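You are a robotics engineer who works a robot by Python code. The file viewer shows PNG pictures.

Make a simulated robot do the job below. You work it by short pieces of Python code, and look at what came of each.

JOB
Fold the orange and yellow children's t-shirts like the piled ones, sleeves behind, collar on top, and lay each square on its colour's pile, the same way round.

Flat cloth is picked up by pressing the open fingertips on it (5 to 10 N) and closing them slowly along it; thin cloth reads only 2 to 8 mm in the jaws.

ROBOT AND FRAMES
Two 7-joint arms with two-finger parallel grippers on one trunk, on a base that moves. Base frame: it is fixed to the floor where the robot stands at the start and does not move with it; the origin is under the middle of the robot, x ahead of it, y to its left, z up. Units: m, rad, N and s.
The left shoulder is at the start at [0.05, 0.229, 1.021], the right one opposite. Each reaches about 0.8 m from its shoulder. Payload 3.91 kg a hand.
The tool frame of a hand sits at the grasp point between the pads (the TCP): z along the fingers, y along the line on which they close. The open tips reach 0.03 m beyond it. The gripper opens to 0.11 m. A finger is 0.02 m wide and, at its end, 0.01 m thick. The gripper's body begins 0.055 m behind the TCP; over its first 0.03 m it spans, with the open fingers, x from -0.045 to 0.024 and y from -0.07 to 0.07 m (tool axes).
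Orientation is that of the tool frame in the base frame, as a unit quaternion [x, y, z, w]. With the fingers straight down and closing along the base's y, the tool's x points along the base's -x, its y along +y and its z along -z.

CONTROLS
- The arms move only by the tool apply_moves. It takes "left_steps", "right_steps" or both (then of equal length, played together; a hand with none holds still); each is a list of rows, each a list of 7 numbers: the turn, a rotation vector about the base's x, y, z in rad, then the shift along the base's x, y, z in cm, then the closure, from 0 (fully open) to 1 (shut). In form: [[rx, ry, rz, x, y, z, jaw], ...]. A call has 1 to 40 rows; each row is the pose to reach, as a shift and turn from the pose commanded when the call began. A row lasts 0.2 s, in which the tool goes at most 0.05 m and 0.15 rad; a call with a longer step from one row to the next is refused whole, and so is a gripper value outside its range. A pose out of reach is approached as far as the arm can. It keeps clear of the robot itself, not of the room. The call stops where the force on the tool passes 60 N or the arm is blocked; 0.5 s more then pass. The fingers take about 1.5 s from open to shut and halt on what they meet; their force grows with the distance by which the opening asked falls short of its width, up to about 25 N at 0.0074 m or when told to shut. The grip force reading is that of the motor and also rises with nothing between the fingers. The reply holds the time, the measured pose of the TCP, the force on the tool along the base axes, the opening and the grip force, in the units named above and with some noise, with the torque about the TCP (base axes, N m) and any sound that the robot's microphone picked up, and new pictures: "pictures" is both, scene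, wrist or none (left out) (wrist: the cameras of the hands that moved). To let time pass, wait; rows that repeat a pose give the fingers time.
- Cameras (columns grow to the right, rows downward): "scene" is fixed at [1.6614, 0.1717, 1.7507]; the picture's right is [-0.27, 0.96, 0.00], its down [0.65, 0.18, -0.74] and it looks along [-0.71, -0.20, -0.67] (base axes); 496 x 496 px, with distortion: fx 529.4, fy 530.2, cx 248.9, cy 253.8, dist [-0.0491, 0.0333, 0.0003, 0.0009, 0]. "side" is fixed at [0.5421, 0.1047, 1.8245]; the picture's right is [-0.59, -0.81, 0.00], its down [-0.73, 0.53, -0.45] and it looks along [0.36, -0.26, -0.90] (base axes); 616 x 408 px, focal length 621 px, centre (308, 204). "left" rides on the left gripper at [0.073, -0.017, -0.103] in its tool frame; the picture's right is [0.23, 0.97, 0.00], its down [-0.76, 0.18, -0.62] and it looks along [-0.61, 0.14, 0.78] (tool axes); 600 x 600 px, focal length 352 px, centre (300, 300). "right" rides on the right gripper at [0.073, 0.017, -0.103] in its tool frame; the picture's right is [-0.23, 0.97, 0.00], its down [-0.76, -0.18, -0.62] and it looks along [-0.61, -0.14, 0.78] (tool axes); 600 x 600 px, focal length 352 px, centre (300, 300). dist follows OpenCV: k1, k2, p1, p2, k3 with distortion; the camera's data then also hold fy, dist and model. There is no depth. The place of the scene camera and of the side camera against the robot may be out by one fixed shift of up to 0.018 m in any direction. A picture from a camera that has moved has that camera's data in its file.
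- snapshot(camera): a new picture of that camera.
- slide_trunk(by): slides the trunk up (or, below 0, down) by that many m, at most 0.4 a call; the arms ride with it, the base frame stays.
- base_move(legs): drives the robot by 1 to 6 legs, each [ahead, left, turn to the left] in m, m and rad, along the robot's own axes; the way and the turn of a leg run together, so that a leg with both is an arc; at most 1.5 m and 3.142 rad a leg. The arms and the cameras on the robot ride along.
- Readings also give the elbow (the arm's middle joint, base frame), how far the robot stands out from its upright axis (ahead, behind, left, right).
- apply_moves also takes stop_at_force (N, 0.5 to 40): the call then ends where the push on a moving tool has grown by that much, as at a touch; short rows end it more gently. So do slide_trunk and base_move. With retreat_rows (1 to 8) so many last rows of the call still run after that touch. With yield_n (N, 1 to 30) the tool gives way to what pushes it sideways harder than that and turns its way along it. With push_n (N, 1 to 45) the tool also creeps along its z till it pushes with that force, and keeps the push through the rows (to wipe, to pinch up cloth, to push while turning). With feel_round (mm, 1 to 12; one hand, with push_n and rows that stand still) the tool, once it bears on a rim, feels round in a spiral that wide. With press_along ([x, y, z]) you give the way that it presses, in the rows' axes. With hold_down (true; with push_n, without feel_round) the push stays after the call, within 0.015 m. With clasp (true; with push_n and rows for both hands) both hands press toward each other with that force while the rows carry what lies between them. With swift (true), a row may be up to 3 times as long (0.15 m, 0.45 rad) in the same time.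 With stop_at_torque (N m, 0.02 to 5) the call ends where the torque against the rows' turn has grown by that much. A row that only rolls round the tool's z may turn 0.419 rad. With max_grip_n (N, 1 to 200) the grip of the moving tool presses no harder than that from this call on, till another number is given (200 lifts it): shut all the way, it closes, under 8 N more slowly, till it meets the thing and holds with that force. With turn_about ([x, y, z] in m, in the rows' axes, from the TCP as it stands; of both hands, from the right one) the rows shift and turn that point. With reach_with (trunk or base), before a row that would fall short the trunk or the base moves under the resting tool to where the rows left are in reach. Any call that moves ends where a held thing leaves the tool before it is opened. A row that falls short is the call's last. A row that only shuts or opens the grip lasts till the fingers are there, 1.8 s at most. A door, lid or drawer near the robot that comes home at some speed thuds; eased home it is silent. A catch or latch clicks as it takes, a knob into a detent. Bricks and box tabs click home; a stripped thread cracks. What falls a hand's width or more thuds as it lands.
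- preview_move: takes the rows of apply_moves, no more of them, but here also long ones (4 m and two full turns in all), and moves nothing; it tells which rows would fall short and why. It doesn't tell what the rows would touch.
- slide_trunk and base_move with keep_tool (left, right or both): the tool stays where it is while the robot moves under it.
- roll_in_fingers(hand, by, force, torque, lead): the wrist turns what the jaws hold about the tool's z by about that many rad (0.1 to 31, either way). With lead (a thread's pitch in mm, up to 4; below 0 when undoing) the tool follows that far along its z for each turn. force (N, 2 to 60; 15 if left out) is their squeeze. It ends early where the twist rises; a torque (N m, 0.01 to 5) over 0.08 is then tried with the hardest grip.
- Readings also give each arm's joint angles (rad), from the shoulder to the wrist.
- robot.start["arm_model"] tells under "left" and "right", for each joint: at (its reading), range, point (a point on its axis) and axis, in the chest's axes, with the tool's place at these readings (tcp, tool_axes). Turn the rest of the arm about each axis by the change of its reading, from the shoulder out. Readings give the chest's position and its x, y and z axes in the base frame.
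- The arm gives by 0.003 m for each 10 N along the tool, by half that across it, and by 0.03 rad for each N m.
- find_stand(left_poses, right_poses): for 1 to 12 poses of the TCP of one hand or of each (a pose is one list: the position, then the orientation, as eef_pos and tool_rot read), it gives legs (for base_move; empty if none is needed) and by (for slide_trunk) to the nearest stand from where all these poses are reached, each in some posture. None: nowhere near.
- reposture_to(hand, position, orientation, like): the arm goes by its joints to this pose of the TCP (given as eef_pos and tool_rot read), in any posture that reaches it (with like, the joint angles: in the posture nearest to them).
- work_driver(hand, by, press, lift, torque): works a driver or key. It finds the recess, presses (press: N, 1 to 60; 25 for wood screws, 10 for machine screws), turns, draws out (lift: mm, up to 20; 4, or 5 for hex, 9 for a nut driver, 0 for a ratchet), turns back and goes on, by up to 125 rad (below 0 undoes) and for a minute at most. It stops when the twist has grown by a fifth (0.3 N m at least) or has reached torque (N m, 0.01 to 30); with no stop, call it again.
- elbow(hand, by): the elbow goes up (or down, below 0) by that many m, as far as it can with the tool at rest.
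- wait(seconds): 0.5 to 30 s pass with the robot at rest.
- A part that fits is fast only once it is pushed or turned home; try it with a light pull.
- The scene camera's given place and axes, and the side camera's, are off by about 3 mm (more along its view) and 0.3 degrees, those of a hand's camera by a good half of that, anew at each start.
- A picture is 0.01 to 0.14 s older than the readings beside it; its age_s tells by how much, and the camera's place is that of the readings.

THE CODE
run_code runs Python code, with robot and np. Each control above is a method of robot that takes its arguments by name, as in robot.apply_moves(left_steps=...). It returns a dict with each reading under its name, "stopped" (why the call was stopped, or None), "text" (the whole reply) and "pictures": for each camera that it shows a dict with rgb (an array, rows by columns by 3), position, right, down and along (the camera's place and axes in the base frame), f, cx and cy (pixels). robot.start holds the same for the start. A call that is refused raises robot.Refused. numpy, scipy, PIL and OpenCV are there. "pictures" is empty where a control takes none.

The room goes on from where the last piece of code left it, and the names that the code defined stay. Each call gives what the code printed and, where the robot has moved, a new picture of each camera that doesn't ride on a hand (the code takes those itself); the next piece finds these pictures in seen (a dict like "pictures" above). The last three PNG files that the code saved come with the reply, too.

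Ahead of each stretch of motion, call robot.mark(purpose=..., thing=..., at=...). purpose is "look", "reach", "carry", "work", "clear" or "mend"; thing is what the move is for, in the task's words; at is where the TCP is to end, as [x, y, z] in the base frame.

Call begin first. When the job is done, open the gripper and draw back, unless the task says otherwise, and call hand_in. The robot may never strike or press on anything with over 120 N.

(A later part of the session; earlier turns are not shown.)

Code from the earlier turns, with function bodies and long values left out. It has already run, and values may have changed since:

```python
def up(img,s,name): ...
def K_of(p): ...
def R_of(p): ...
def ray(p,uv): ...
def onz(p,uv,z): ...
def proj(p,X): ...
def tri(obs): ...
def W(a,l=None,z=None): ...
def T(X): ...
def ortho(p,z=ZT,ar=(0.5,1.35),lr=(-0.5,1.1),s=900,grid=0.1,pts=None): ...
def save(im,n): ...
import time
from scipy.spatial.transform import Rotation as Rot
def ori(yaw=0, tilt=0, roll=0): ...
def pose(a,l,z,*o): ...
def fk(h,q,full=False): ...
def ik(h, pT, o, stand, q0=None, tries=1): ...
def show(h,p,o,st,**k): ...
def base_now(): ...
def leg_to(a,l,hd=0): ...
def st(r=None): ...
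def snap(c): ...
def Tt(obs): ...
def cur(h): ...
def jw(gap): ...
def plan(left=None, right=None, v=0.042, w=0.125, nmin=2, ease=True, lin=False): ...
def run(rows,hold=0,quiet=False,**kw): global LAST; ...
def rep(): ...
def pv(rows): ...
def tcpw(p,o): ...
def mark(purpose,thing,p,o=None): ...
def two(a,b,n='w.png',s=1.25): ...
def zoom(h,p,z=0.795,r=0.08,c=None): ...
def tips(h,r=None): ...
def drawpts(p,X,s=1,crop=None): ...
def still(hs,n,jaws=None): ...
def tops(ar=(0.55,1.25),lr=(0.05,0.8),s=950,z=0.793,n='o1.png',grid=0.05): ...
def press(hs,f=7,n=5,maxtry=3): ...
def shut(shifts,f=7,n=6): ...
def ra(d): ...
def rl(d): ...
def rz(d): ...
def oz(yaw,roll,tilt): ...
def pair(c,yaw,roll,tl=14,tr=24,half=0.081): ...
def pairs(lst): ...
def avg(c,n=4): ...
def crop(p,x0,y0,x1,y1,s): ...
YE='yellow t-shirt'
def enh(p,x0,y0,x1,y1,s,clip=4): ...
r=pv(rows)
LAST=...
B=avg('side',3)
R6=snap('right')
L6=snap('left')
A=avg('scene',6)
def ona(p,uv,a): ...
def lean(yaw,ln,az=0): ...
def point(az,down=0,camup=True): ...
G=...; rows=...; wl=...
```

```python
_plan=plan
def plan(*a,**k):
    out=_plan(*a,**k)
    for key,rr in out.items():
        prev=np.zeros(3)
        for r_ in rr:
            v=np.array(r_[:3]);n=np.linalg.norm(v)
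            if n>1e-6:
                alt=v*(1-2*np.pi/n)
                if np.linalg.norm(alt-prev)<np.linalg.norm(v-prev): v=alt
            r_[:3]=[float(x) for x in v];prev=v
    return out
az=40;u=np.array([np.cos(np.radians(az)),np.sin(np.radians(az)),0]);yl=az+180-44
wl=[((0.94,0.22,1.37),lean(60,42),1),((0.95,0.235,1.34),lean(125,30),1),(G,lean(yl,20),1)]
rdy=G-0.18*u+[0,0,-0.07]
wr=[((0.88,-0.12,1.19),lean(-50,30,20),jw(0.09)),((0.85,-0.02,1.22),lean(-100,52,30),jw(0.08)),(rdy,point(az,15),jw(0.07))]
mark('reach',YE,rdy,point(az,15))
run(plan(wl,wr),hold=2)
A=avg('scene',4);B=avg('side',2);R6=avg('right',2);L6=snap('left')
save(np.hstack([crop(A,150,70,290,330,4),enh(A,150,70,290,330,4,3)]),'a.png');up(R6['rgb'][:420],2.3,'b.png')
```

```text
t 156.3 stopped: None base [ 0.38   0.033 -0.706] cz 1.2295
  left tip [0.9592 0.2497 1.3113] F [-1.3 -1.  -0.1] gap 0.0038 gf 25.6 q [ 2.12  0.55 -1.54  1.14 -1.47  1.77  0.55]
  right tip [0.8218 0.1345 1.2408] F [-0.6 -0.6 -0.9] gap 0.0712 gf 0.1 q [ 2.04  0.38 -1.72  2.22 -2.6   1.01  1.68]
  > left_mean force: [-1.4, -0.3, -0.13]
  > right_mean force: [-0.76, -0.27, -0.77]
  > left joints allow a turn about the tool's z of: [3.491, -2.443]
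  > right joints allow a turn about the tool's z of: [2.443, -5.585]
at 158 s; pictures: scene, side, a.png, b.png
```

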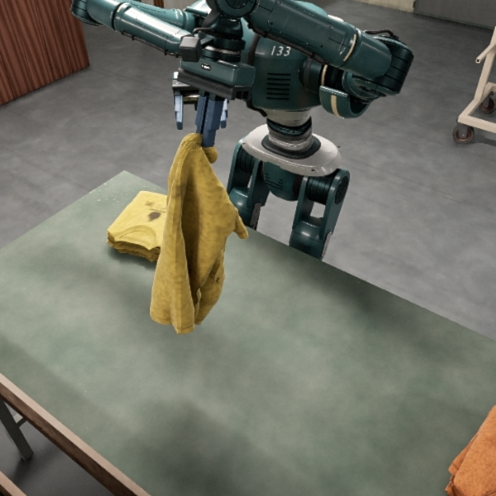

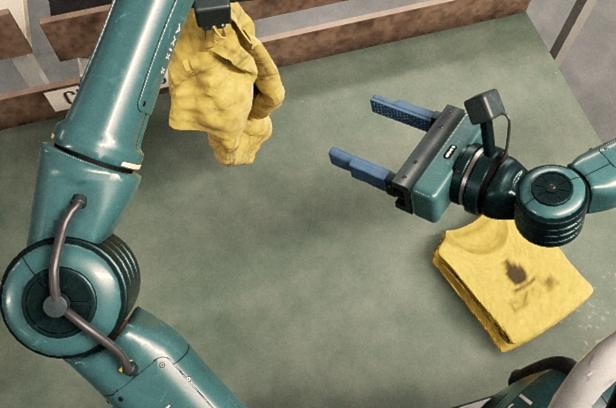

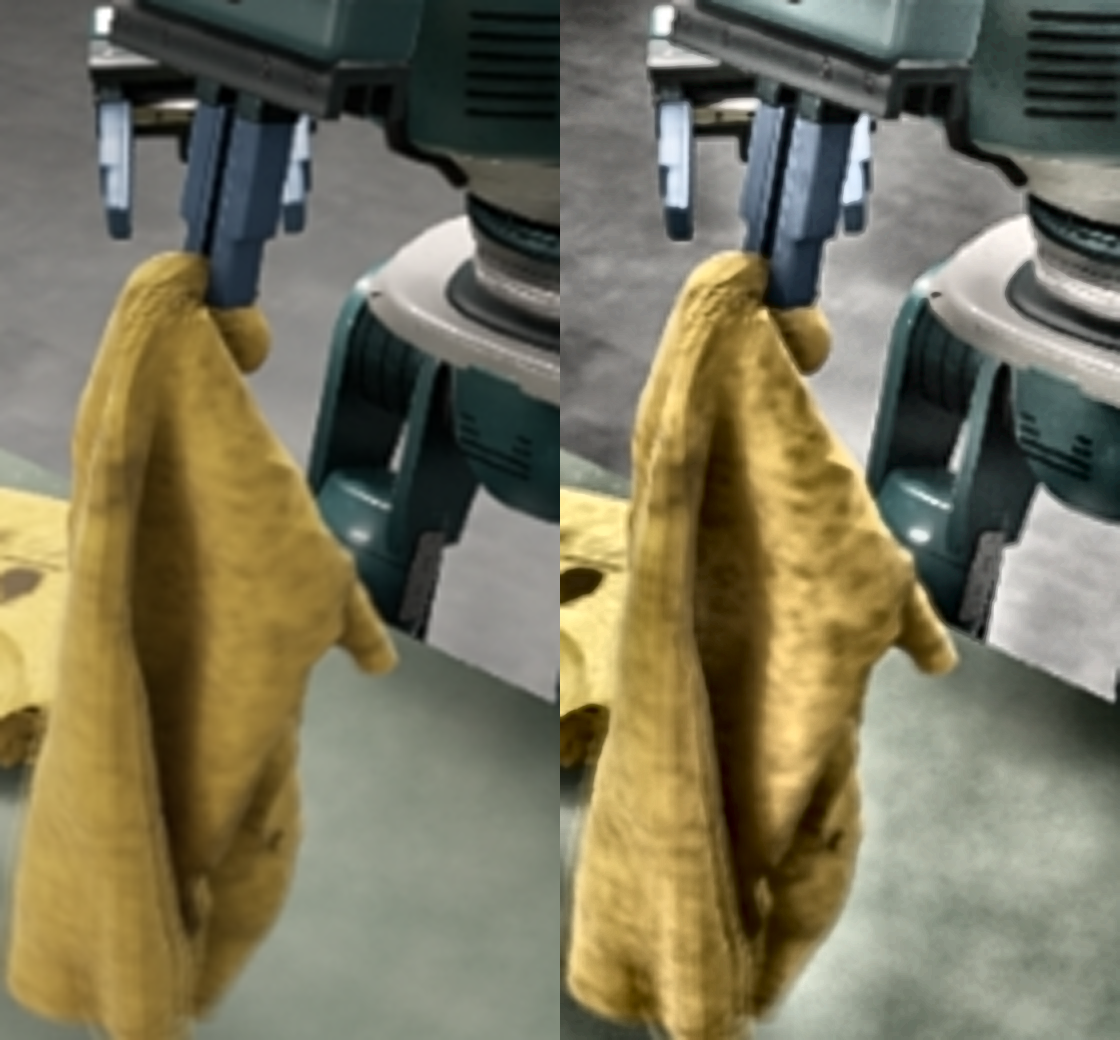

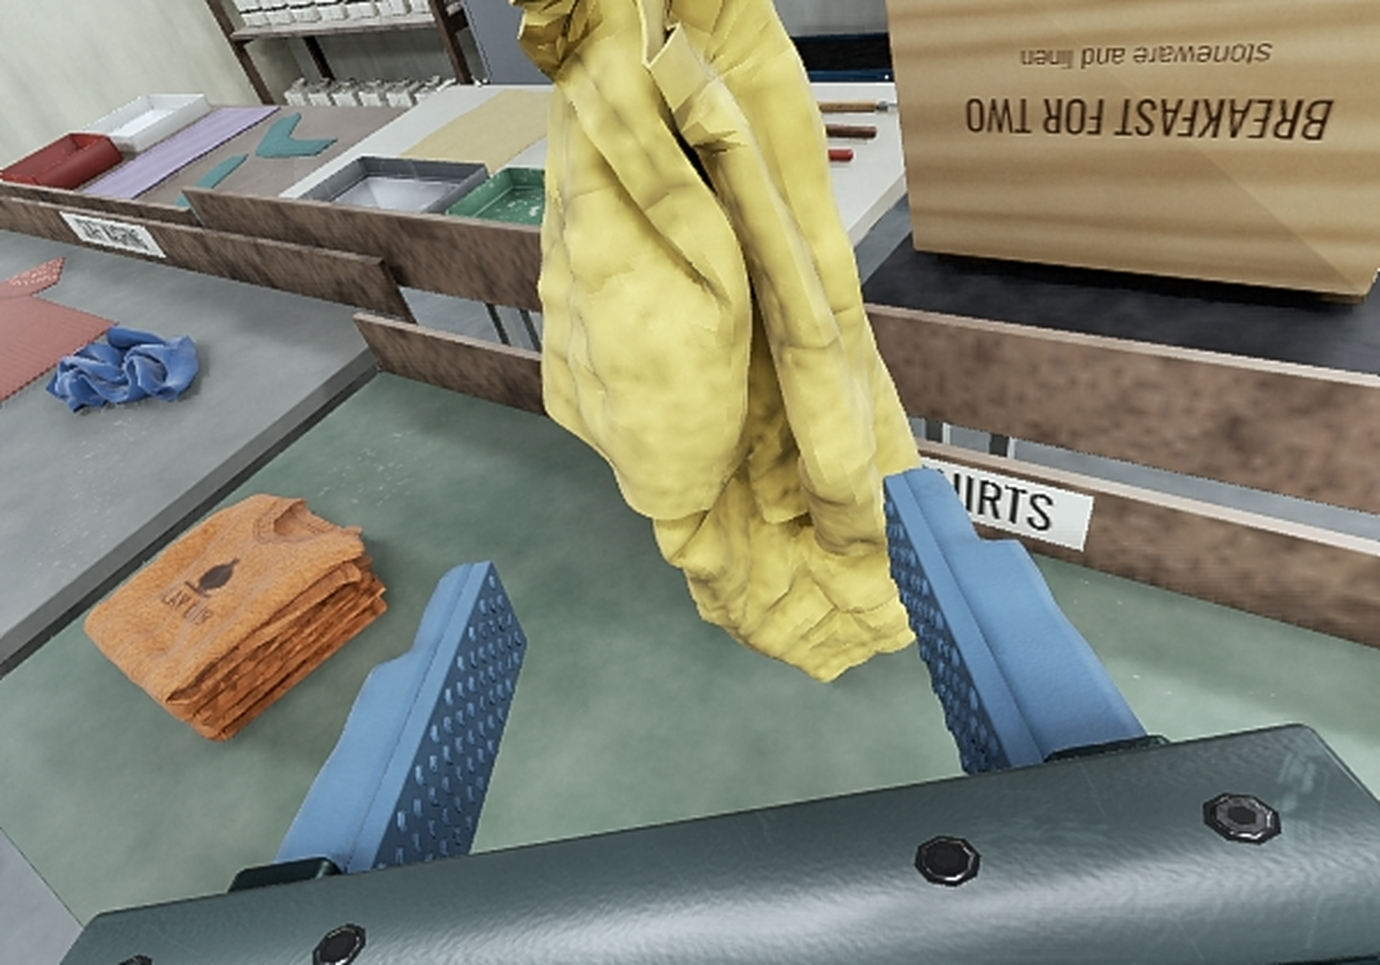

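```python
B=avg('side',5);R6=avg('right',4)
save(np.hstack([crop(R6,210,0,410,300,3.5),enh(R6,210,0,410,300,3.5,3)]),'a.png')
save(np.hstack([crop(B,160,0,295,175,5.5),enh(B,160,0,295,175,5.5,3)]),'b.png')
```

```text
at 158 s; pictures: a.png, b.png
```

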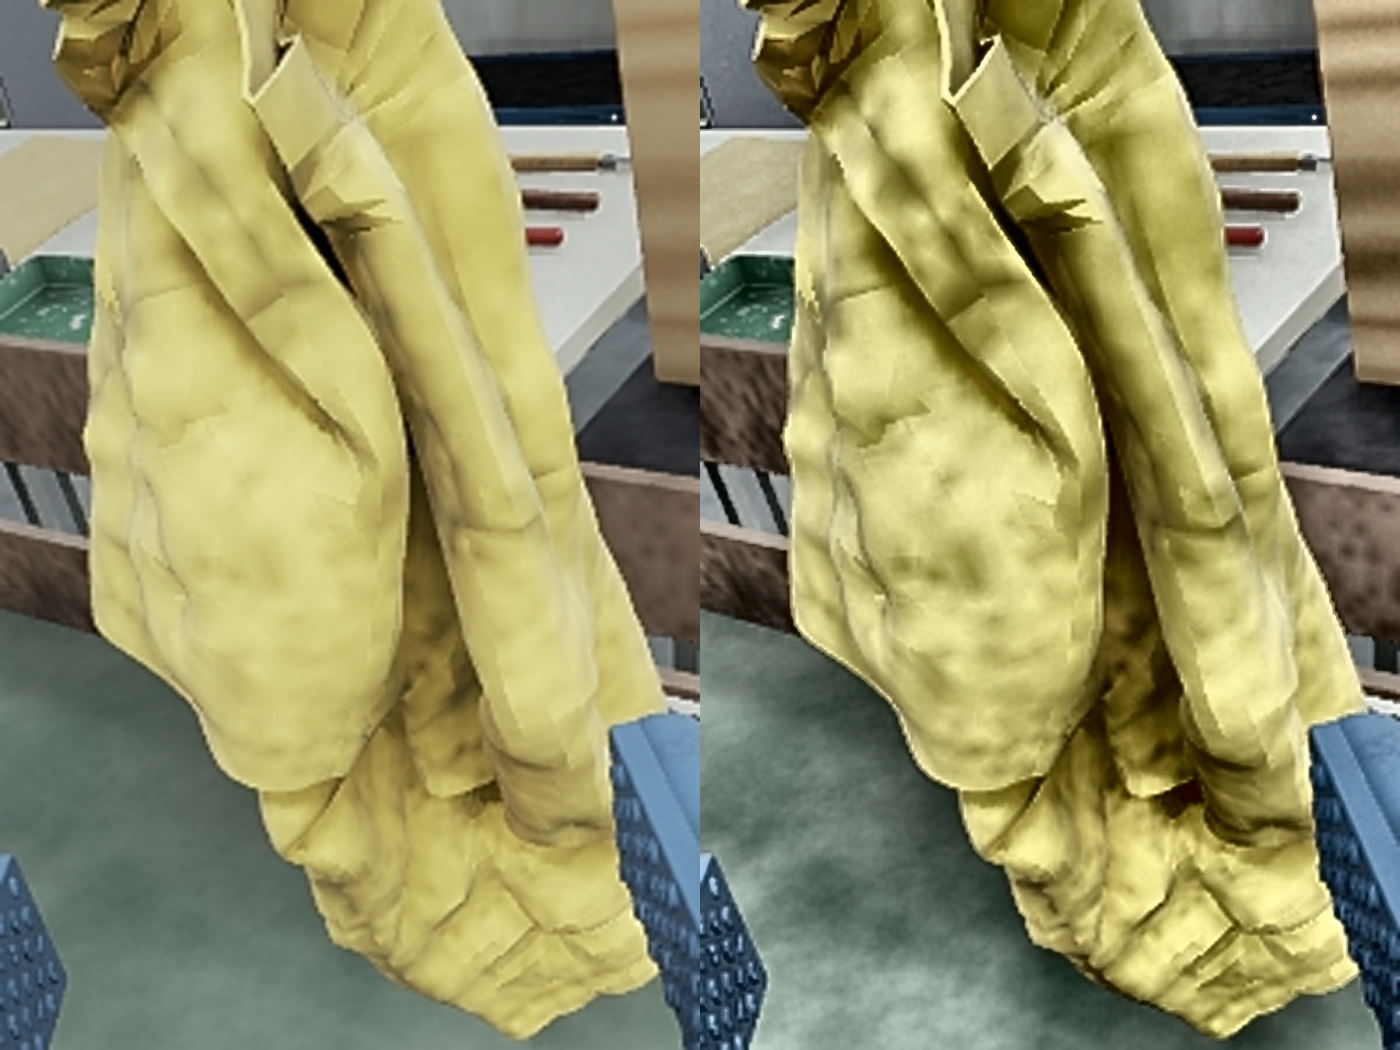

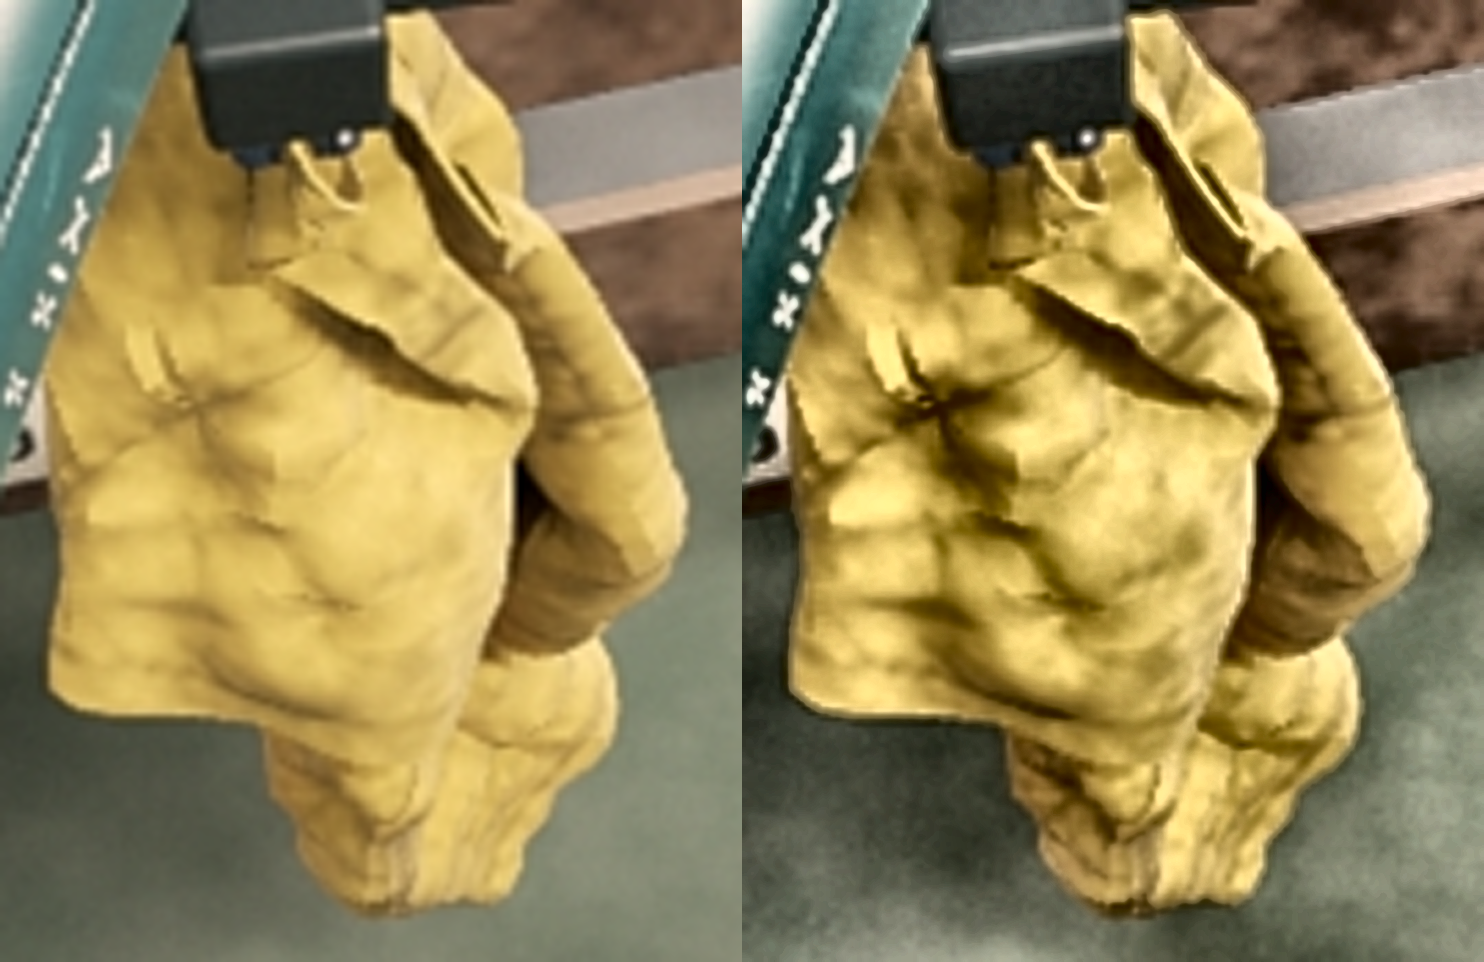

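```python
tp=tips('right');print(np.round(T(tp),4))
o=Rot.from_quat(LAST['right_tool_rot']);p0=np.array(LAST['right_eef_pos']);g=LAST['right_finger_gap']/2
mid=[p0+o.apply([0,sy*(g+0.004),0.03]) for sy in(-1,1)];print(np.round(T(mid),4))
print(Tt([(A,(179.6,126.3)),(B,(331.5,156))]),Tt([(A,(223.6,124.5)),(B,(331.5,156))]),Tt([(A,(179.6,126.3)),(B,(372,103))]))
save(np.hstack([drawpts(A,tp,7,(160,80,240,150))[:480],drawpts(B,tp,6,(315,85,420,175))[:480]]),'a.png')
def rc(x,y): return (210+x/3.5,y/3.5)
def bc(x,y): return (160+x/5.5,y/5.5)
print('sh1',Tt([(R6,rc(270,280)),(B,bc(450,335))]))
print('neck2',Tt([(R6,rc(255,100)),(B,bc(508,262))]))
print('sh2',Tt([(R6,rc(470,530)),(B,bc(600,410))]))
print('cuff1 corner',Tt([(R6,rc(100,635)),(B,bc(55,695))]),Tt([(A,(247,238)),(B,bc(55,695))]))
```

```text
[[0.7968 0.1601 1.2314]
 [0.8426 0.1056 1.231 ]
 [0.8009 0.1634 1.2507]
 [0.8467 0.1089 1.2503]]
[[0.7963 0.1648 1.241 ]
 [0.8473 0.1042 1.2406]]
(array([0.828 , 0.1313, 1.2408]), [array([19. ,  8.5]), array([ 22.4, -27. ])]) (array([0.7929, 0.1673, 1.2577]), [array([0.9, 0.4]), array([ 1.2, -1.3])]) (array([0.8467, 0.104 , 1.2574]), [array([1. , 0.6]), array([ 1.3, -1.5])])
sh1 (array([0.9444, 0.2328, 1.2473]), [array([ 4., -7.]), array([-0.7,  4.2])])
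neck2 (array([0.9353, 0.2197, 1.2791]), [array([ 3.2, -5.5]), array([-0.7,  2.8])])
sh2 (array([0.9557, 0.2002, 1.194 ]), [array([ 5.2, -8. ]), array([-0.6,  5.4])])
cuff1 corner (array([0.9471, 0.3365, 1.1412]), [array([ 3.4, -8. ]), array([0.9, 6.9])]) (array([0.9444, 0.3321, 1.1624]), [array([1.3, 0.4]), array([ 1.4, -1.2])])
at 158 s; pictures: a.png
```

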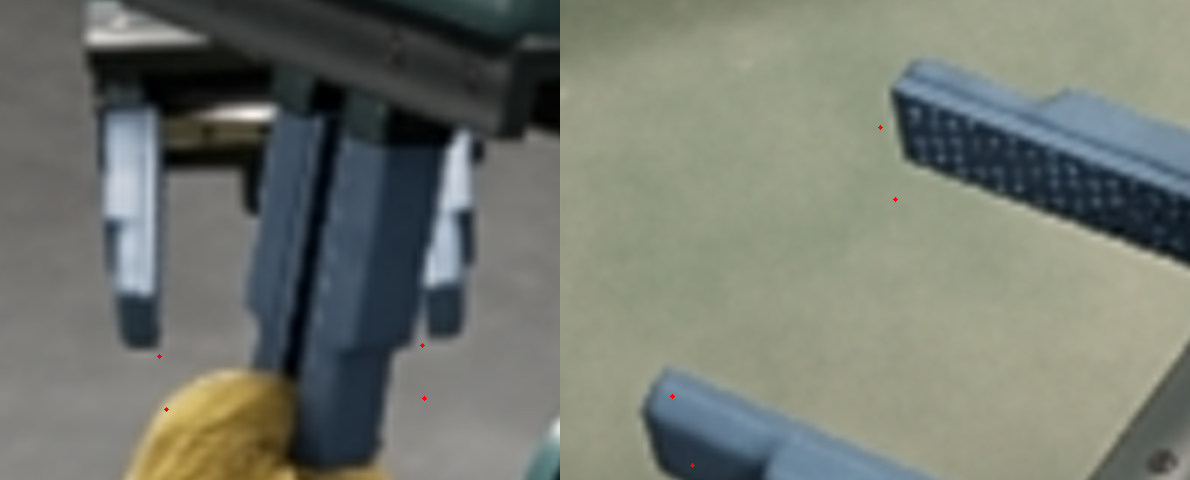

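```python
OFF=W(-0.002,0.001,0.014)
_snap=snap
def snap(c):
    p=dict(_snap(c))
    if c in('scene','side'): p['position']=np.array(p['position'])-OFF
    return p
A=avg('scene',3);B=avg('side',4)
for n,u1,u2 in [('sh1',(270,280),(450,335)),('seam top',(150,95),(375,255)),('neck2',(255,100),(508,262)),('sh2',(470,530),(600,410)),('cuff1 corner',(100,635),(55,695)),('fold end',(360,455),(510,405)),('cross',(128,310),(195,405)),('right edge',(385,360),(530,370)),('pleat at seam',(240,320),(425,372))]:
    print(n,Tt([(R6,rc(*u1)),(B,bc(*u2))]))
print(T(R6['position']))
```

```text
sh1 (array([0.9394, 0.2316, 1.2467]), [array([ 1.3, -2.2]), array([-0.2,  1.3])])
seam top (array([0.9352, 0.2449, 1.2792]), [array([ 1.9, -3.8]), array([-0.4,  2.1])])
neck2 (array([0.9301, 0.2185, 1.2782]), [array([-0.2,  0.4]), array([ 0. , -0.2])])
sh2 (array([0.951 , 0.1997, 1.1937]), [array([ 2.6, -4. ]), array([-0.3,  2.7])])
cuff1 corner (array([0.9428, 0.3342, 1.1414]), [array([ 2.3, -5.3]), array([0.6, 4.6])])
fold end (array([0.9441, 0.2206, 1.2116]), [array([ 2.3, -3.9]), array([-0.3,  2.6])])
cross (array([0.9484, 0.2859, 1.2321]), [array([ 0.7, -1.3]), array([-0.1,  0.9])])
right edge (array([0.9447, 0.2141, 1.2277]), [array([-1.2,  1.9]), array([ 0.2, -1.2])])
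pleat at seam (array([0.9358, 0.2384, 1.2407]), [array([ 1.4, -2.6]), array([-0.2,  1.6])])
[0.74823783 0.05097208 1.347     ]
at 158 s; pictures: none, as the robot has not moved
```

```python
az=50;u=np.array([np.cos(np.radians(az)),np.sin(np.radians(az)),0]);oR=point(az,12)
C2=np.array([0.947,0.192,1.203])
mark('reach',YE,C2+0.02*u,oR)
rows=plan(None,[(C2-0.045*u+[0,0,0.008],oR,jw(0.036))]);r=pv(rows)
if 'every row' in r['text']: run(rows)
R7=avg('right',2);B=avg('side',3);A=avg('scene',2)
save(np.hstack([crop(R7,130,0,470,380,2.1),enh(R7,130,0,470,380,2.1,3)]),'a.png')
save(drawpts(B,tips('right'),5,(170,0,380,175)),'b.png')
```

```text
rows 5 preview: every row is in reach
t 159.2 stopped: None base [ 0.38   0.033 -0.706] cz 1.23
  left tip [0.959  0.2496 1.3118] F [-0.9 -0.8 -0.7] gap 0.0038 gf 25.0 q [ 2.12  0.55 -1.54  1.14 -1.47  1.77  0.55]
  right tip [0.9187 0.1573 1.2111] F [-0.8 -0.4 -0.7] gap 0.0363 gf 0.0 q [ 1.78  0.39 -1.72  1.85 -2.77  0.55  1.45]
  > right joints allow a turn about the tool's z of: [3.142, -4.538]
at 159 s; pictures: scene, side, a.png, b.png
```

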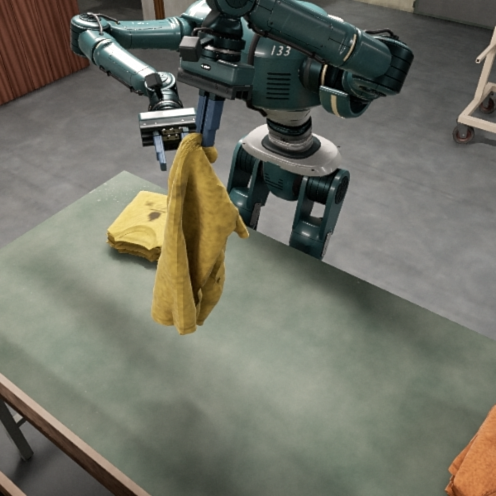

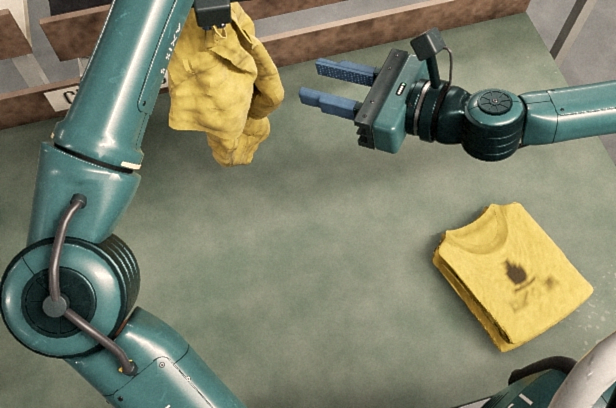

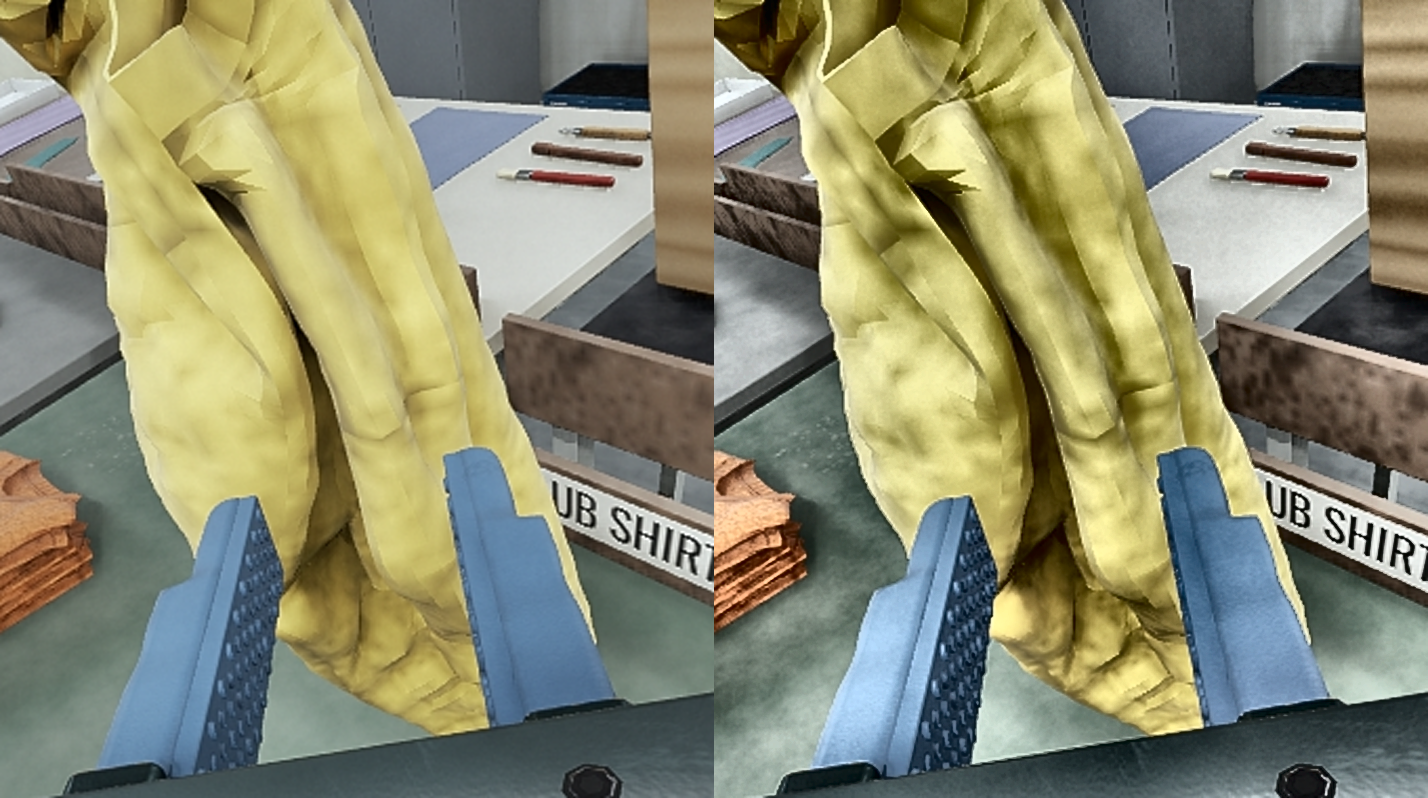

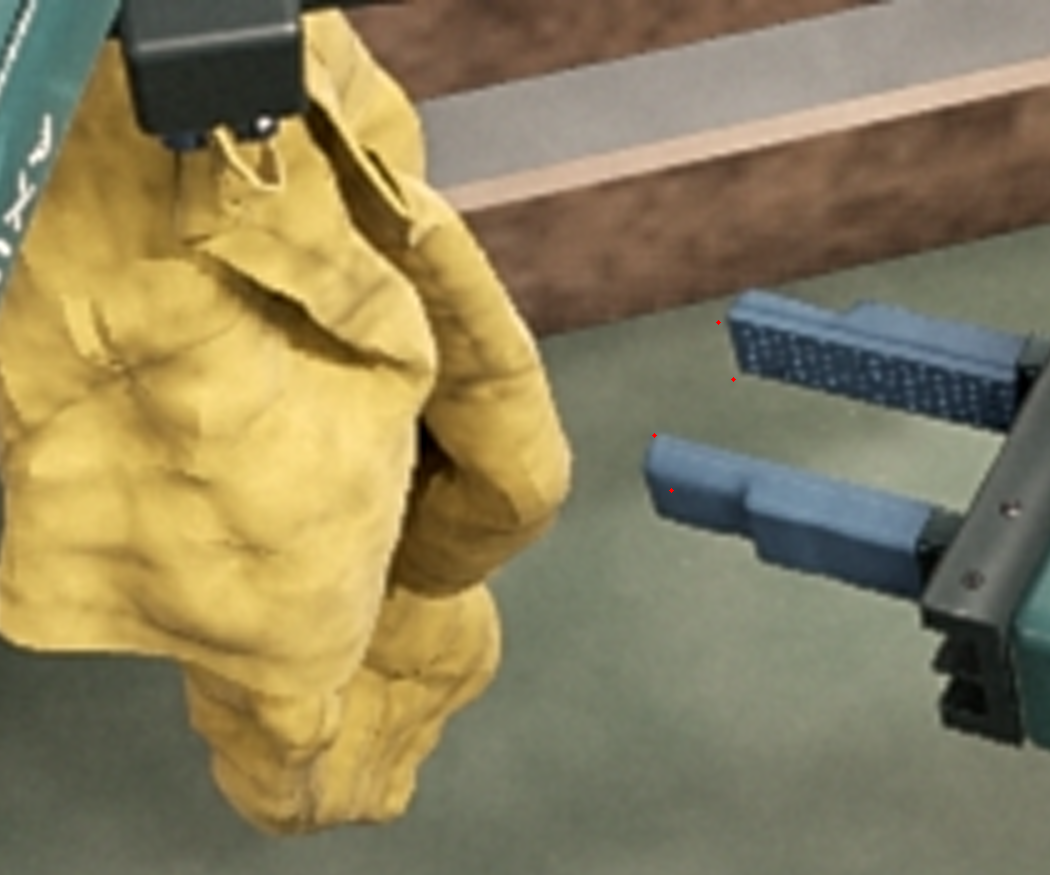

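```python
def r7(x,y): return (130+x/2.1,y/2.1)
def b7(x,y): return (170+x/5,y/5)
v=np.array([-u[1],u[0],0]);tip=cur('right')[0]
def rel(X): d=X-tip;return 'fwd %.3f left %.3f up %.3f'%(d@u,d@v,d[2])
for n,obs in [('seam mid',[(R6,rc(500,531)),(R7,r7(385,437))]),('seam mid3',[(R6,rc(500,531)),(R7,r7(385,437)),(B,b7(520,372))]),('seam left',[(R6,rc(457,527)),(R7,r7(345,427))]),('seam right',[(R6,rc(540,515)),(R7,r7(408,415))]),('fold2',[(R6,rc(578,470)),(R7,r7(462,383))]),('valley',[(R6,rc(535,478)),(R7,r7(407,396))]),('sh1',[(R6,rc(270,280)),(R7,r7(190,232))]),('neck2',[(R6,rc(255,100)),(R7,r7(110,77))]),('sl1 edge',[(R6,rc(360,455)),(R7,r7(272,385))])]:
    X,e=Tt(obs);print(n,X,e,rel(X))
# where the finger faces would be seen at the planned pose
for lat in [0,-0.005,-0.01]:
    P=[W(tip+u*0.062+v*(lat+s*0.018)+[0,0,-0.011]) for s in (1,-1)]
    print(lat,np.round((proj(R7,P)-[130,0])*2.1))
    P=[W(tip+u*0.042+v*(lat+s*0.018)+[0,0,-0.008]) for s in (1,-1)]
    print('  at crest depth',np.round((proj(R7,P)-[130,0])*2.1).tolist())
```

```text
seam mid [0.9611 0.2019 1.1835] [array([-0.1, -0.3]), array([0.1, 0.3])] fwd 0.061 left -0.004 up -0.028
seam mid3 [0.9533 0.1933 1.1918] [array([ 3.1, -2.4]), array([-1.9,  0.7]), array([-0.6,  1.3])] fwd 0.050 left -0.003 up -0.019
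seam left [0.9525 0.2075 1.1896] [array([-0.5, -1.2]), array([0.5, 1.5])] fwd 0.060 left 0.006 up -0.021
seam right [0.9646 0.1939 1.189 ] [array([-1.1, -3. ]), array([1.2, 4.1])] fwd 0.058 left -0.012 up -0.022
fold2 [0.992  0.2001 1.1816] [array([-0.6, -1.8]), array([0.7, 2.4])] fwd 0.080 left -0.029 up -0.029
valley [0.9664 0.1952 1.1951] [array([-0.5, -1.4]), array([0.6, 1.8])] fwd 0.060 left -0.012 up -0.016
sh1 [0.9436 0.2373 1.2431] [array([-0. , -0.3]), array([0.1, 0.4])] fwd 0.077 left 0.032 up 0.032
neck2 [0.9295 0.2174 1.2797] [array([-0.1, -2.3]), array([0.5, 3.4])] fwd 0.053 left 0.030 up 0.069
sl1 edge [0.943  0.2223 1.2071] [array([0.9, 2.3]), array([-1.1, -2.9])] fwd 0.065 left 0.023 up -0.004
0 [[295. 404.]
 [425. 374.]]
  at crest depth [[292.0, 439.0], [433.0, 408.0]]
-0.005 [[313. 400.]
 [444. 370.]]
  at crest depth [[311.0, 435.0], [453.0, 403.0]]
-0.01 [[331. 396.]
 [463. 366.]]
  at crest depth [[330.0, 431.0], [473.0, 399.0]]
at 159 s; pictures: none, as the robot has not moved
```

```python
tg=tip+u*0.074+v*(-0.008)+np.array([0,0,-0.013])
run(plan(None,[(tip+u*0.035+v*(-0.008)+[0,0,-0.006],oR,None),(tg,oR,None)],v=0.02))
R8=snap('right');B=avg('side',2)
save(np.hstack([crop(R8,130,0,470,380,2.1),drawpts(B,tips('right'),4.6,(170,0,330,175))[:798]]),'a.png')
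```

```text
t 160.8 stopped: None base [ 0.38   0.033 -0.706] cz 1.2293
  left tip [0.9592 0.2499 1.3115] F [-1.  -1.1 -0.4] gap 0.0038 gf 25.9 q [ 2.12  0.55 -1.54  1.14 -1.47  1.77  0.55]
  right tip [0.9718 0.2091 1.1978] F [-0.7 -0.7 -1. ] gap 0.0363 gf 0.1 q [ 1.67  0.2  -1.66  1.51 -2.68  0.44  1.27]
  > right joints allow a turn about the tool's z of: [3.142, -4.712]
at 162 s; pictures: scene, side, a.png
```

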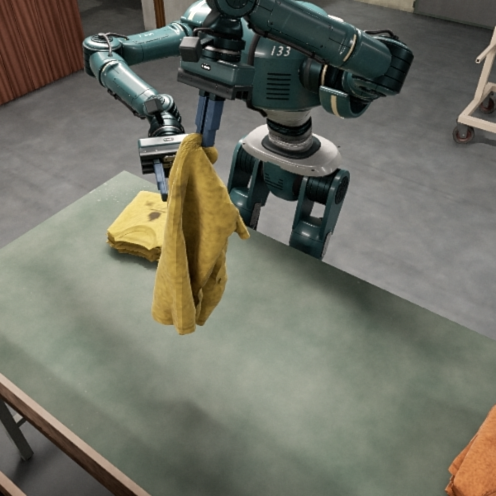

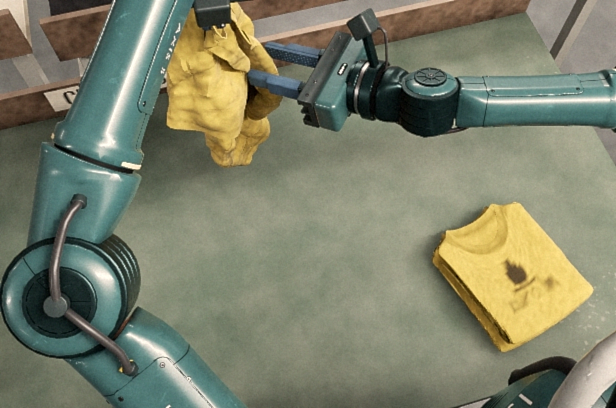

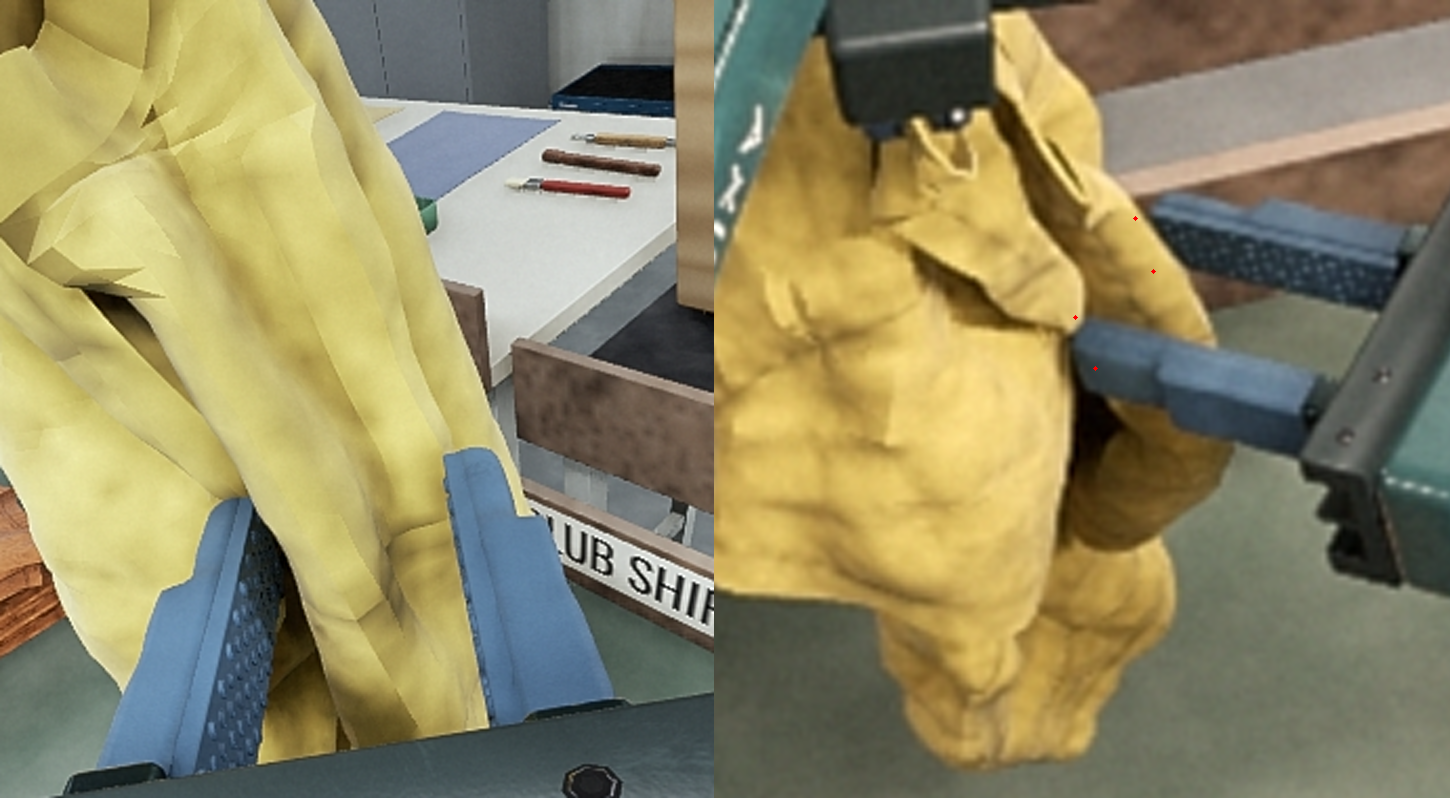

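```python
run(plan(None,[(tg+u*0.005+v*0.004,oR,1)],v=0.02,nmin=5),hold=3)
R8=snap('right');B=avg('side',2)
save(np.hstack([crop(R8,130,0,470,380,2.1),drawpts(B,tips('right'),4.6,(170,0,330,175))[:798]]),'a.png')
```

```text
t 163.6 stopped: None base [ 0.38   0.033 -0.706] cz 1.2293
  left tip [0.9591 0.2499 1.3113] F [-0.9 -1.2 -0.2] gap 0.0038 gf 25.3 q [ 2.12  0.55 -1.54  1.14 -1.47  1.77  0.55]
  right tip [0.9724 0.2142 1.1982] F [-0.7 -0.8 -0.9] gap 0.0025 gf 25.3 q [ 1.67  0.18 -1.66  1.5  -2.67  0.45  1.26]
  > left_mean force: [-1.2, -0.77, -0.11]
  > right_mean force: [-0.86, -0.47, -0.87]
  > right joints allow a turn about the tool's z of: [3.142, -4.712]
at 164 s; pictures: scene, side, a.png
```

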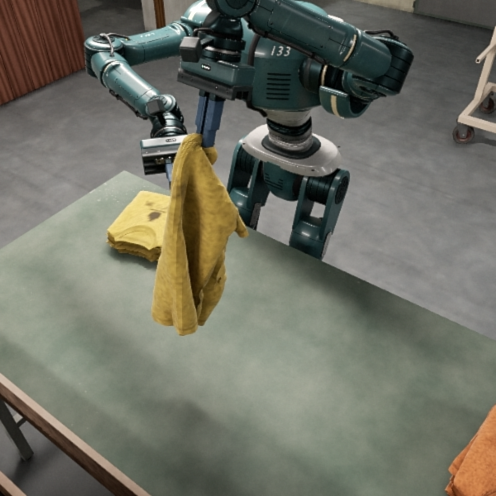

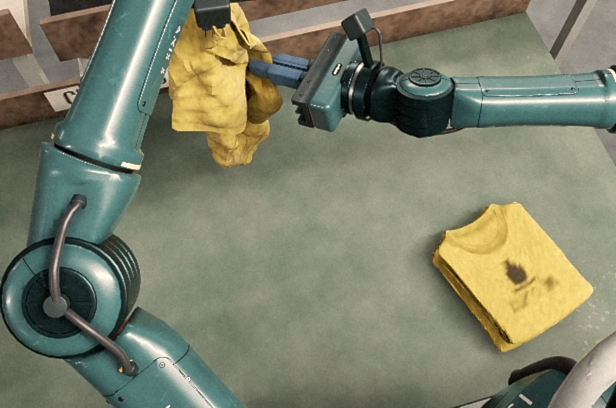

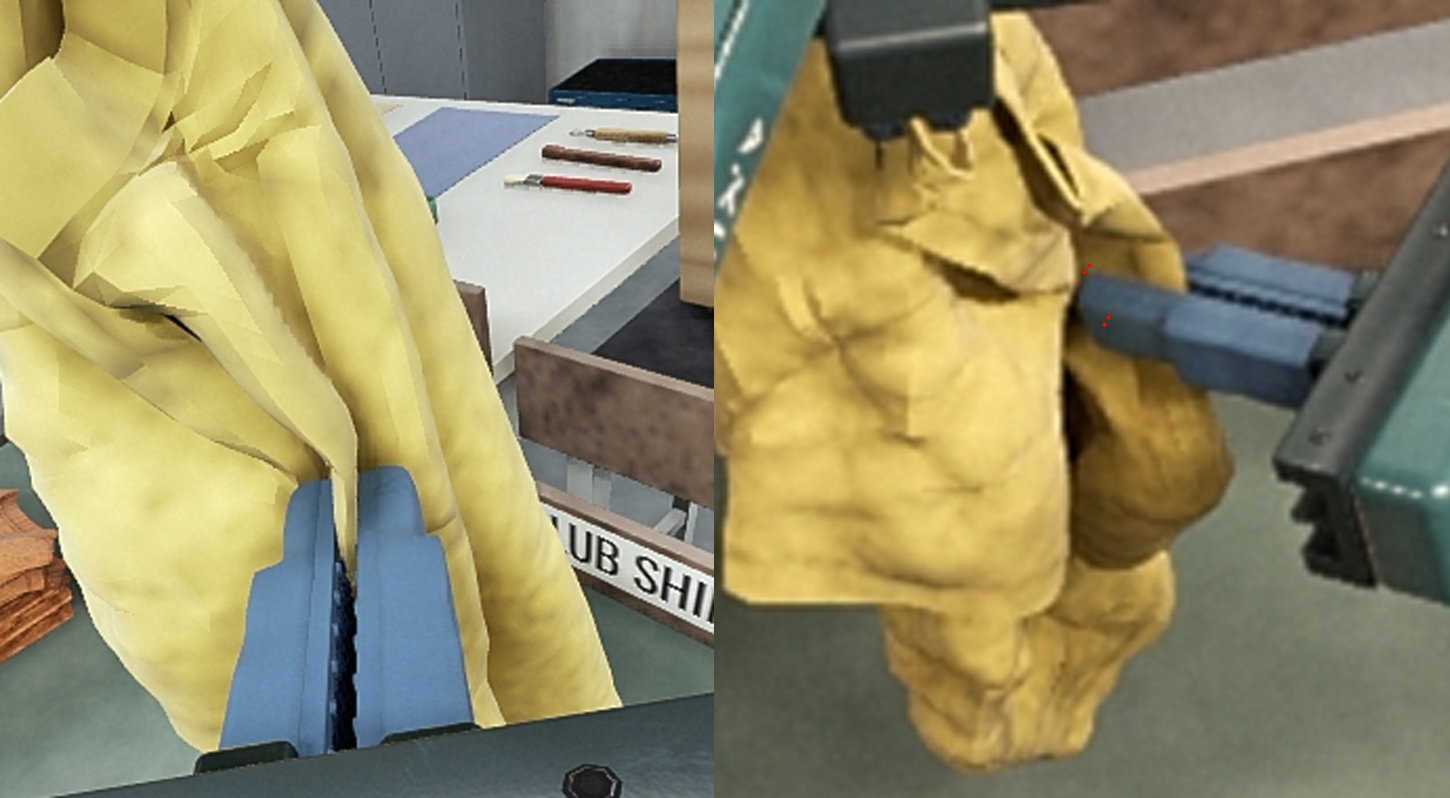

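```python
mark('work',YE,(0.95,0.14,1.31),point(60,28))
wl=[((0.962,0.246,1.30),None,1),((0.968,0.24,1.285),None,1)]
wr=[((0.948,0.165,1.245),point(55,18),1),((0.940,0.138,1.305),point(60,28),1)]
rows=plan(wl,wr,v=0.03);r=pv(rows)
if 'every row' in r['text']:
    run(rows)
    run(still(['left'],1,[jw(0.045)]),quiet=True)
    oRh=rl(-18)*ori(-72,-18);G2=np.array([0.96,0.10,1.335])
    azl=-50;ul=np.array([np.cos(np.radians(azl)),np.sin(np.radians(azl)),0])
    rdy=np.array([0.96,0.12,1.13])-0.18*ul
    mark('reach',YE,rdy,point(azl,15))
    wl=[((0.965,0.30,1.32),lean(168,22),jw(0.045)),((0.91,0.33,1.24),rl(-15)*ori(145,-40),None),(rdy,point(azl,15),None)]
    wr=[((0.945,0.125,1.32),point(66,35),1),((0.955,0.108,1.335),rl(-12)*ori(-90,-35),1),(G2,oRh,1)]
    rows=plan(wl,wr);r=pv(rows)
A=avg('scene',2);save(crop(A,100,70,290,350,3),'a.png')
```

```text
rows 7 preview: every row is in reach
t 165.7 stopped: None base [ 0.38   0.033 -0.706] cz 1.2298
  left tip [0.9683 0.2406 1.2844] F [-1.2 -1.   0.2] gap 0.0038 gf 25.3 q [ 2.08  0.55 -1.55  1.18 -1.49  1.72  0.58]
  right tip [0.9407 0.1387 1.3053] F [-0.4 -0.4 -0.9] gap 0.0025 gf 25.2 q [ 2.61  0.01 -2.56  1.46 -2.34 -0.44  1.85]
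  > left joints allow a turn about the tool's z of: [3.491, -2.443]
  > right joints allow a turn about the tool's z of: [1.047, -5.236]
rows 14 preview: right hand would fall short: row 7, 8, 9, 10, 11, 12, 13, 14 (row 7: joint 3, 5 at its end (1 is at the shoulder); short by 0.004 m and 0.087 rad; the last pose is in reach with the trunk moved by 0.05 m; with reach_with the robot looks for a place from which the rows are in reach)
at 168 s; pictures: scene, side, a.png
```

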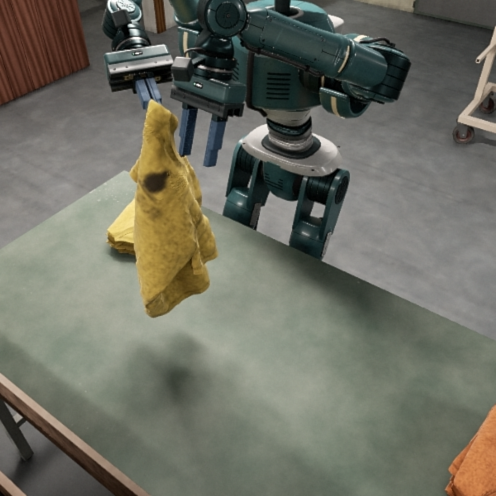

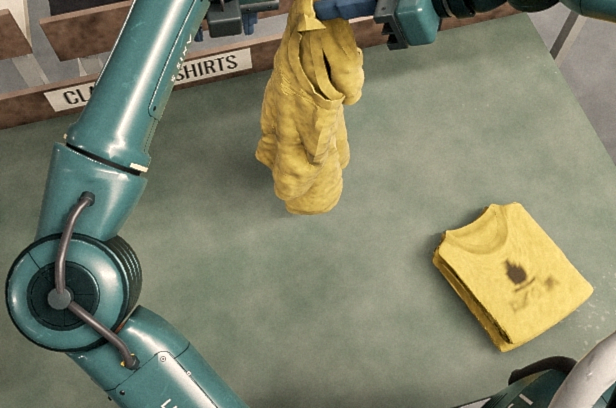

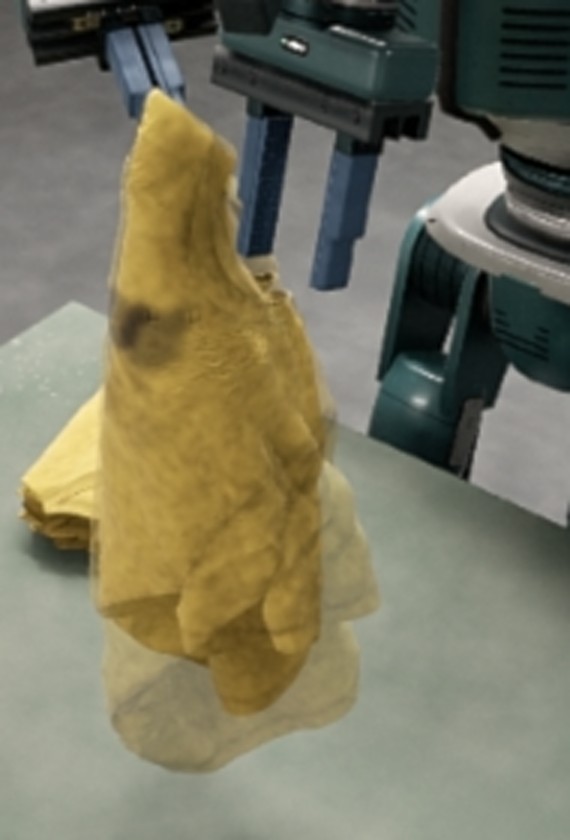

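```python
time.sleep(2)
A=avg('scene',4);B=avg('side',4);L7=snap('left');R7=snap('right')
save(np.hstack([crop(A,115,80,235,330,4),enh(A,115,80,235,330,4,3)]),'a.png')
save(np.hstack([crop(B,235,0,385,230,4.4),enh(B,235,0,385,230,4.4,3)]),'b.png');two(L7,R7)
```

```text
at 172 s; pictures: a.png, b.png, w.png
```

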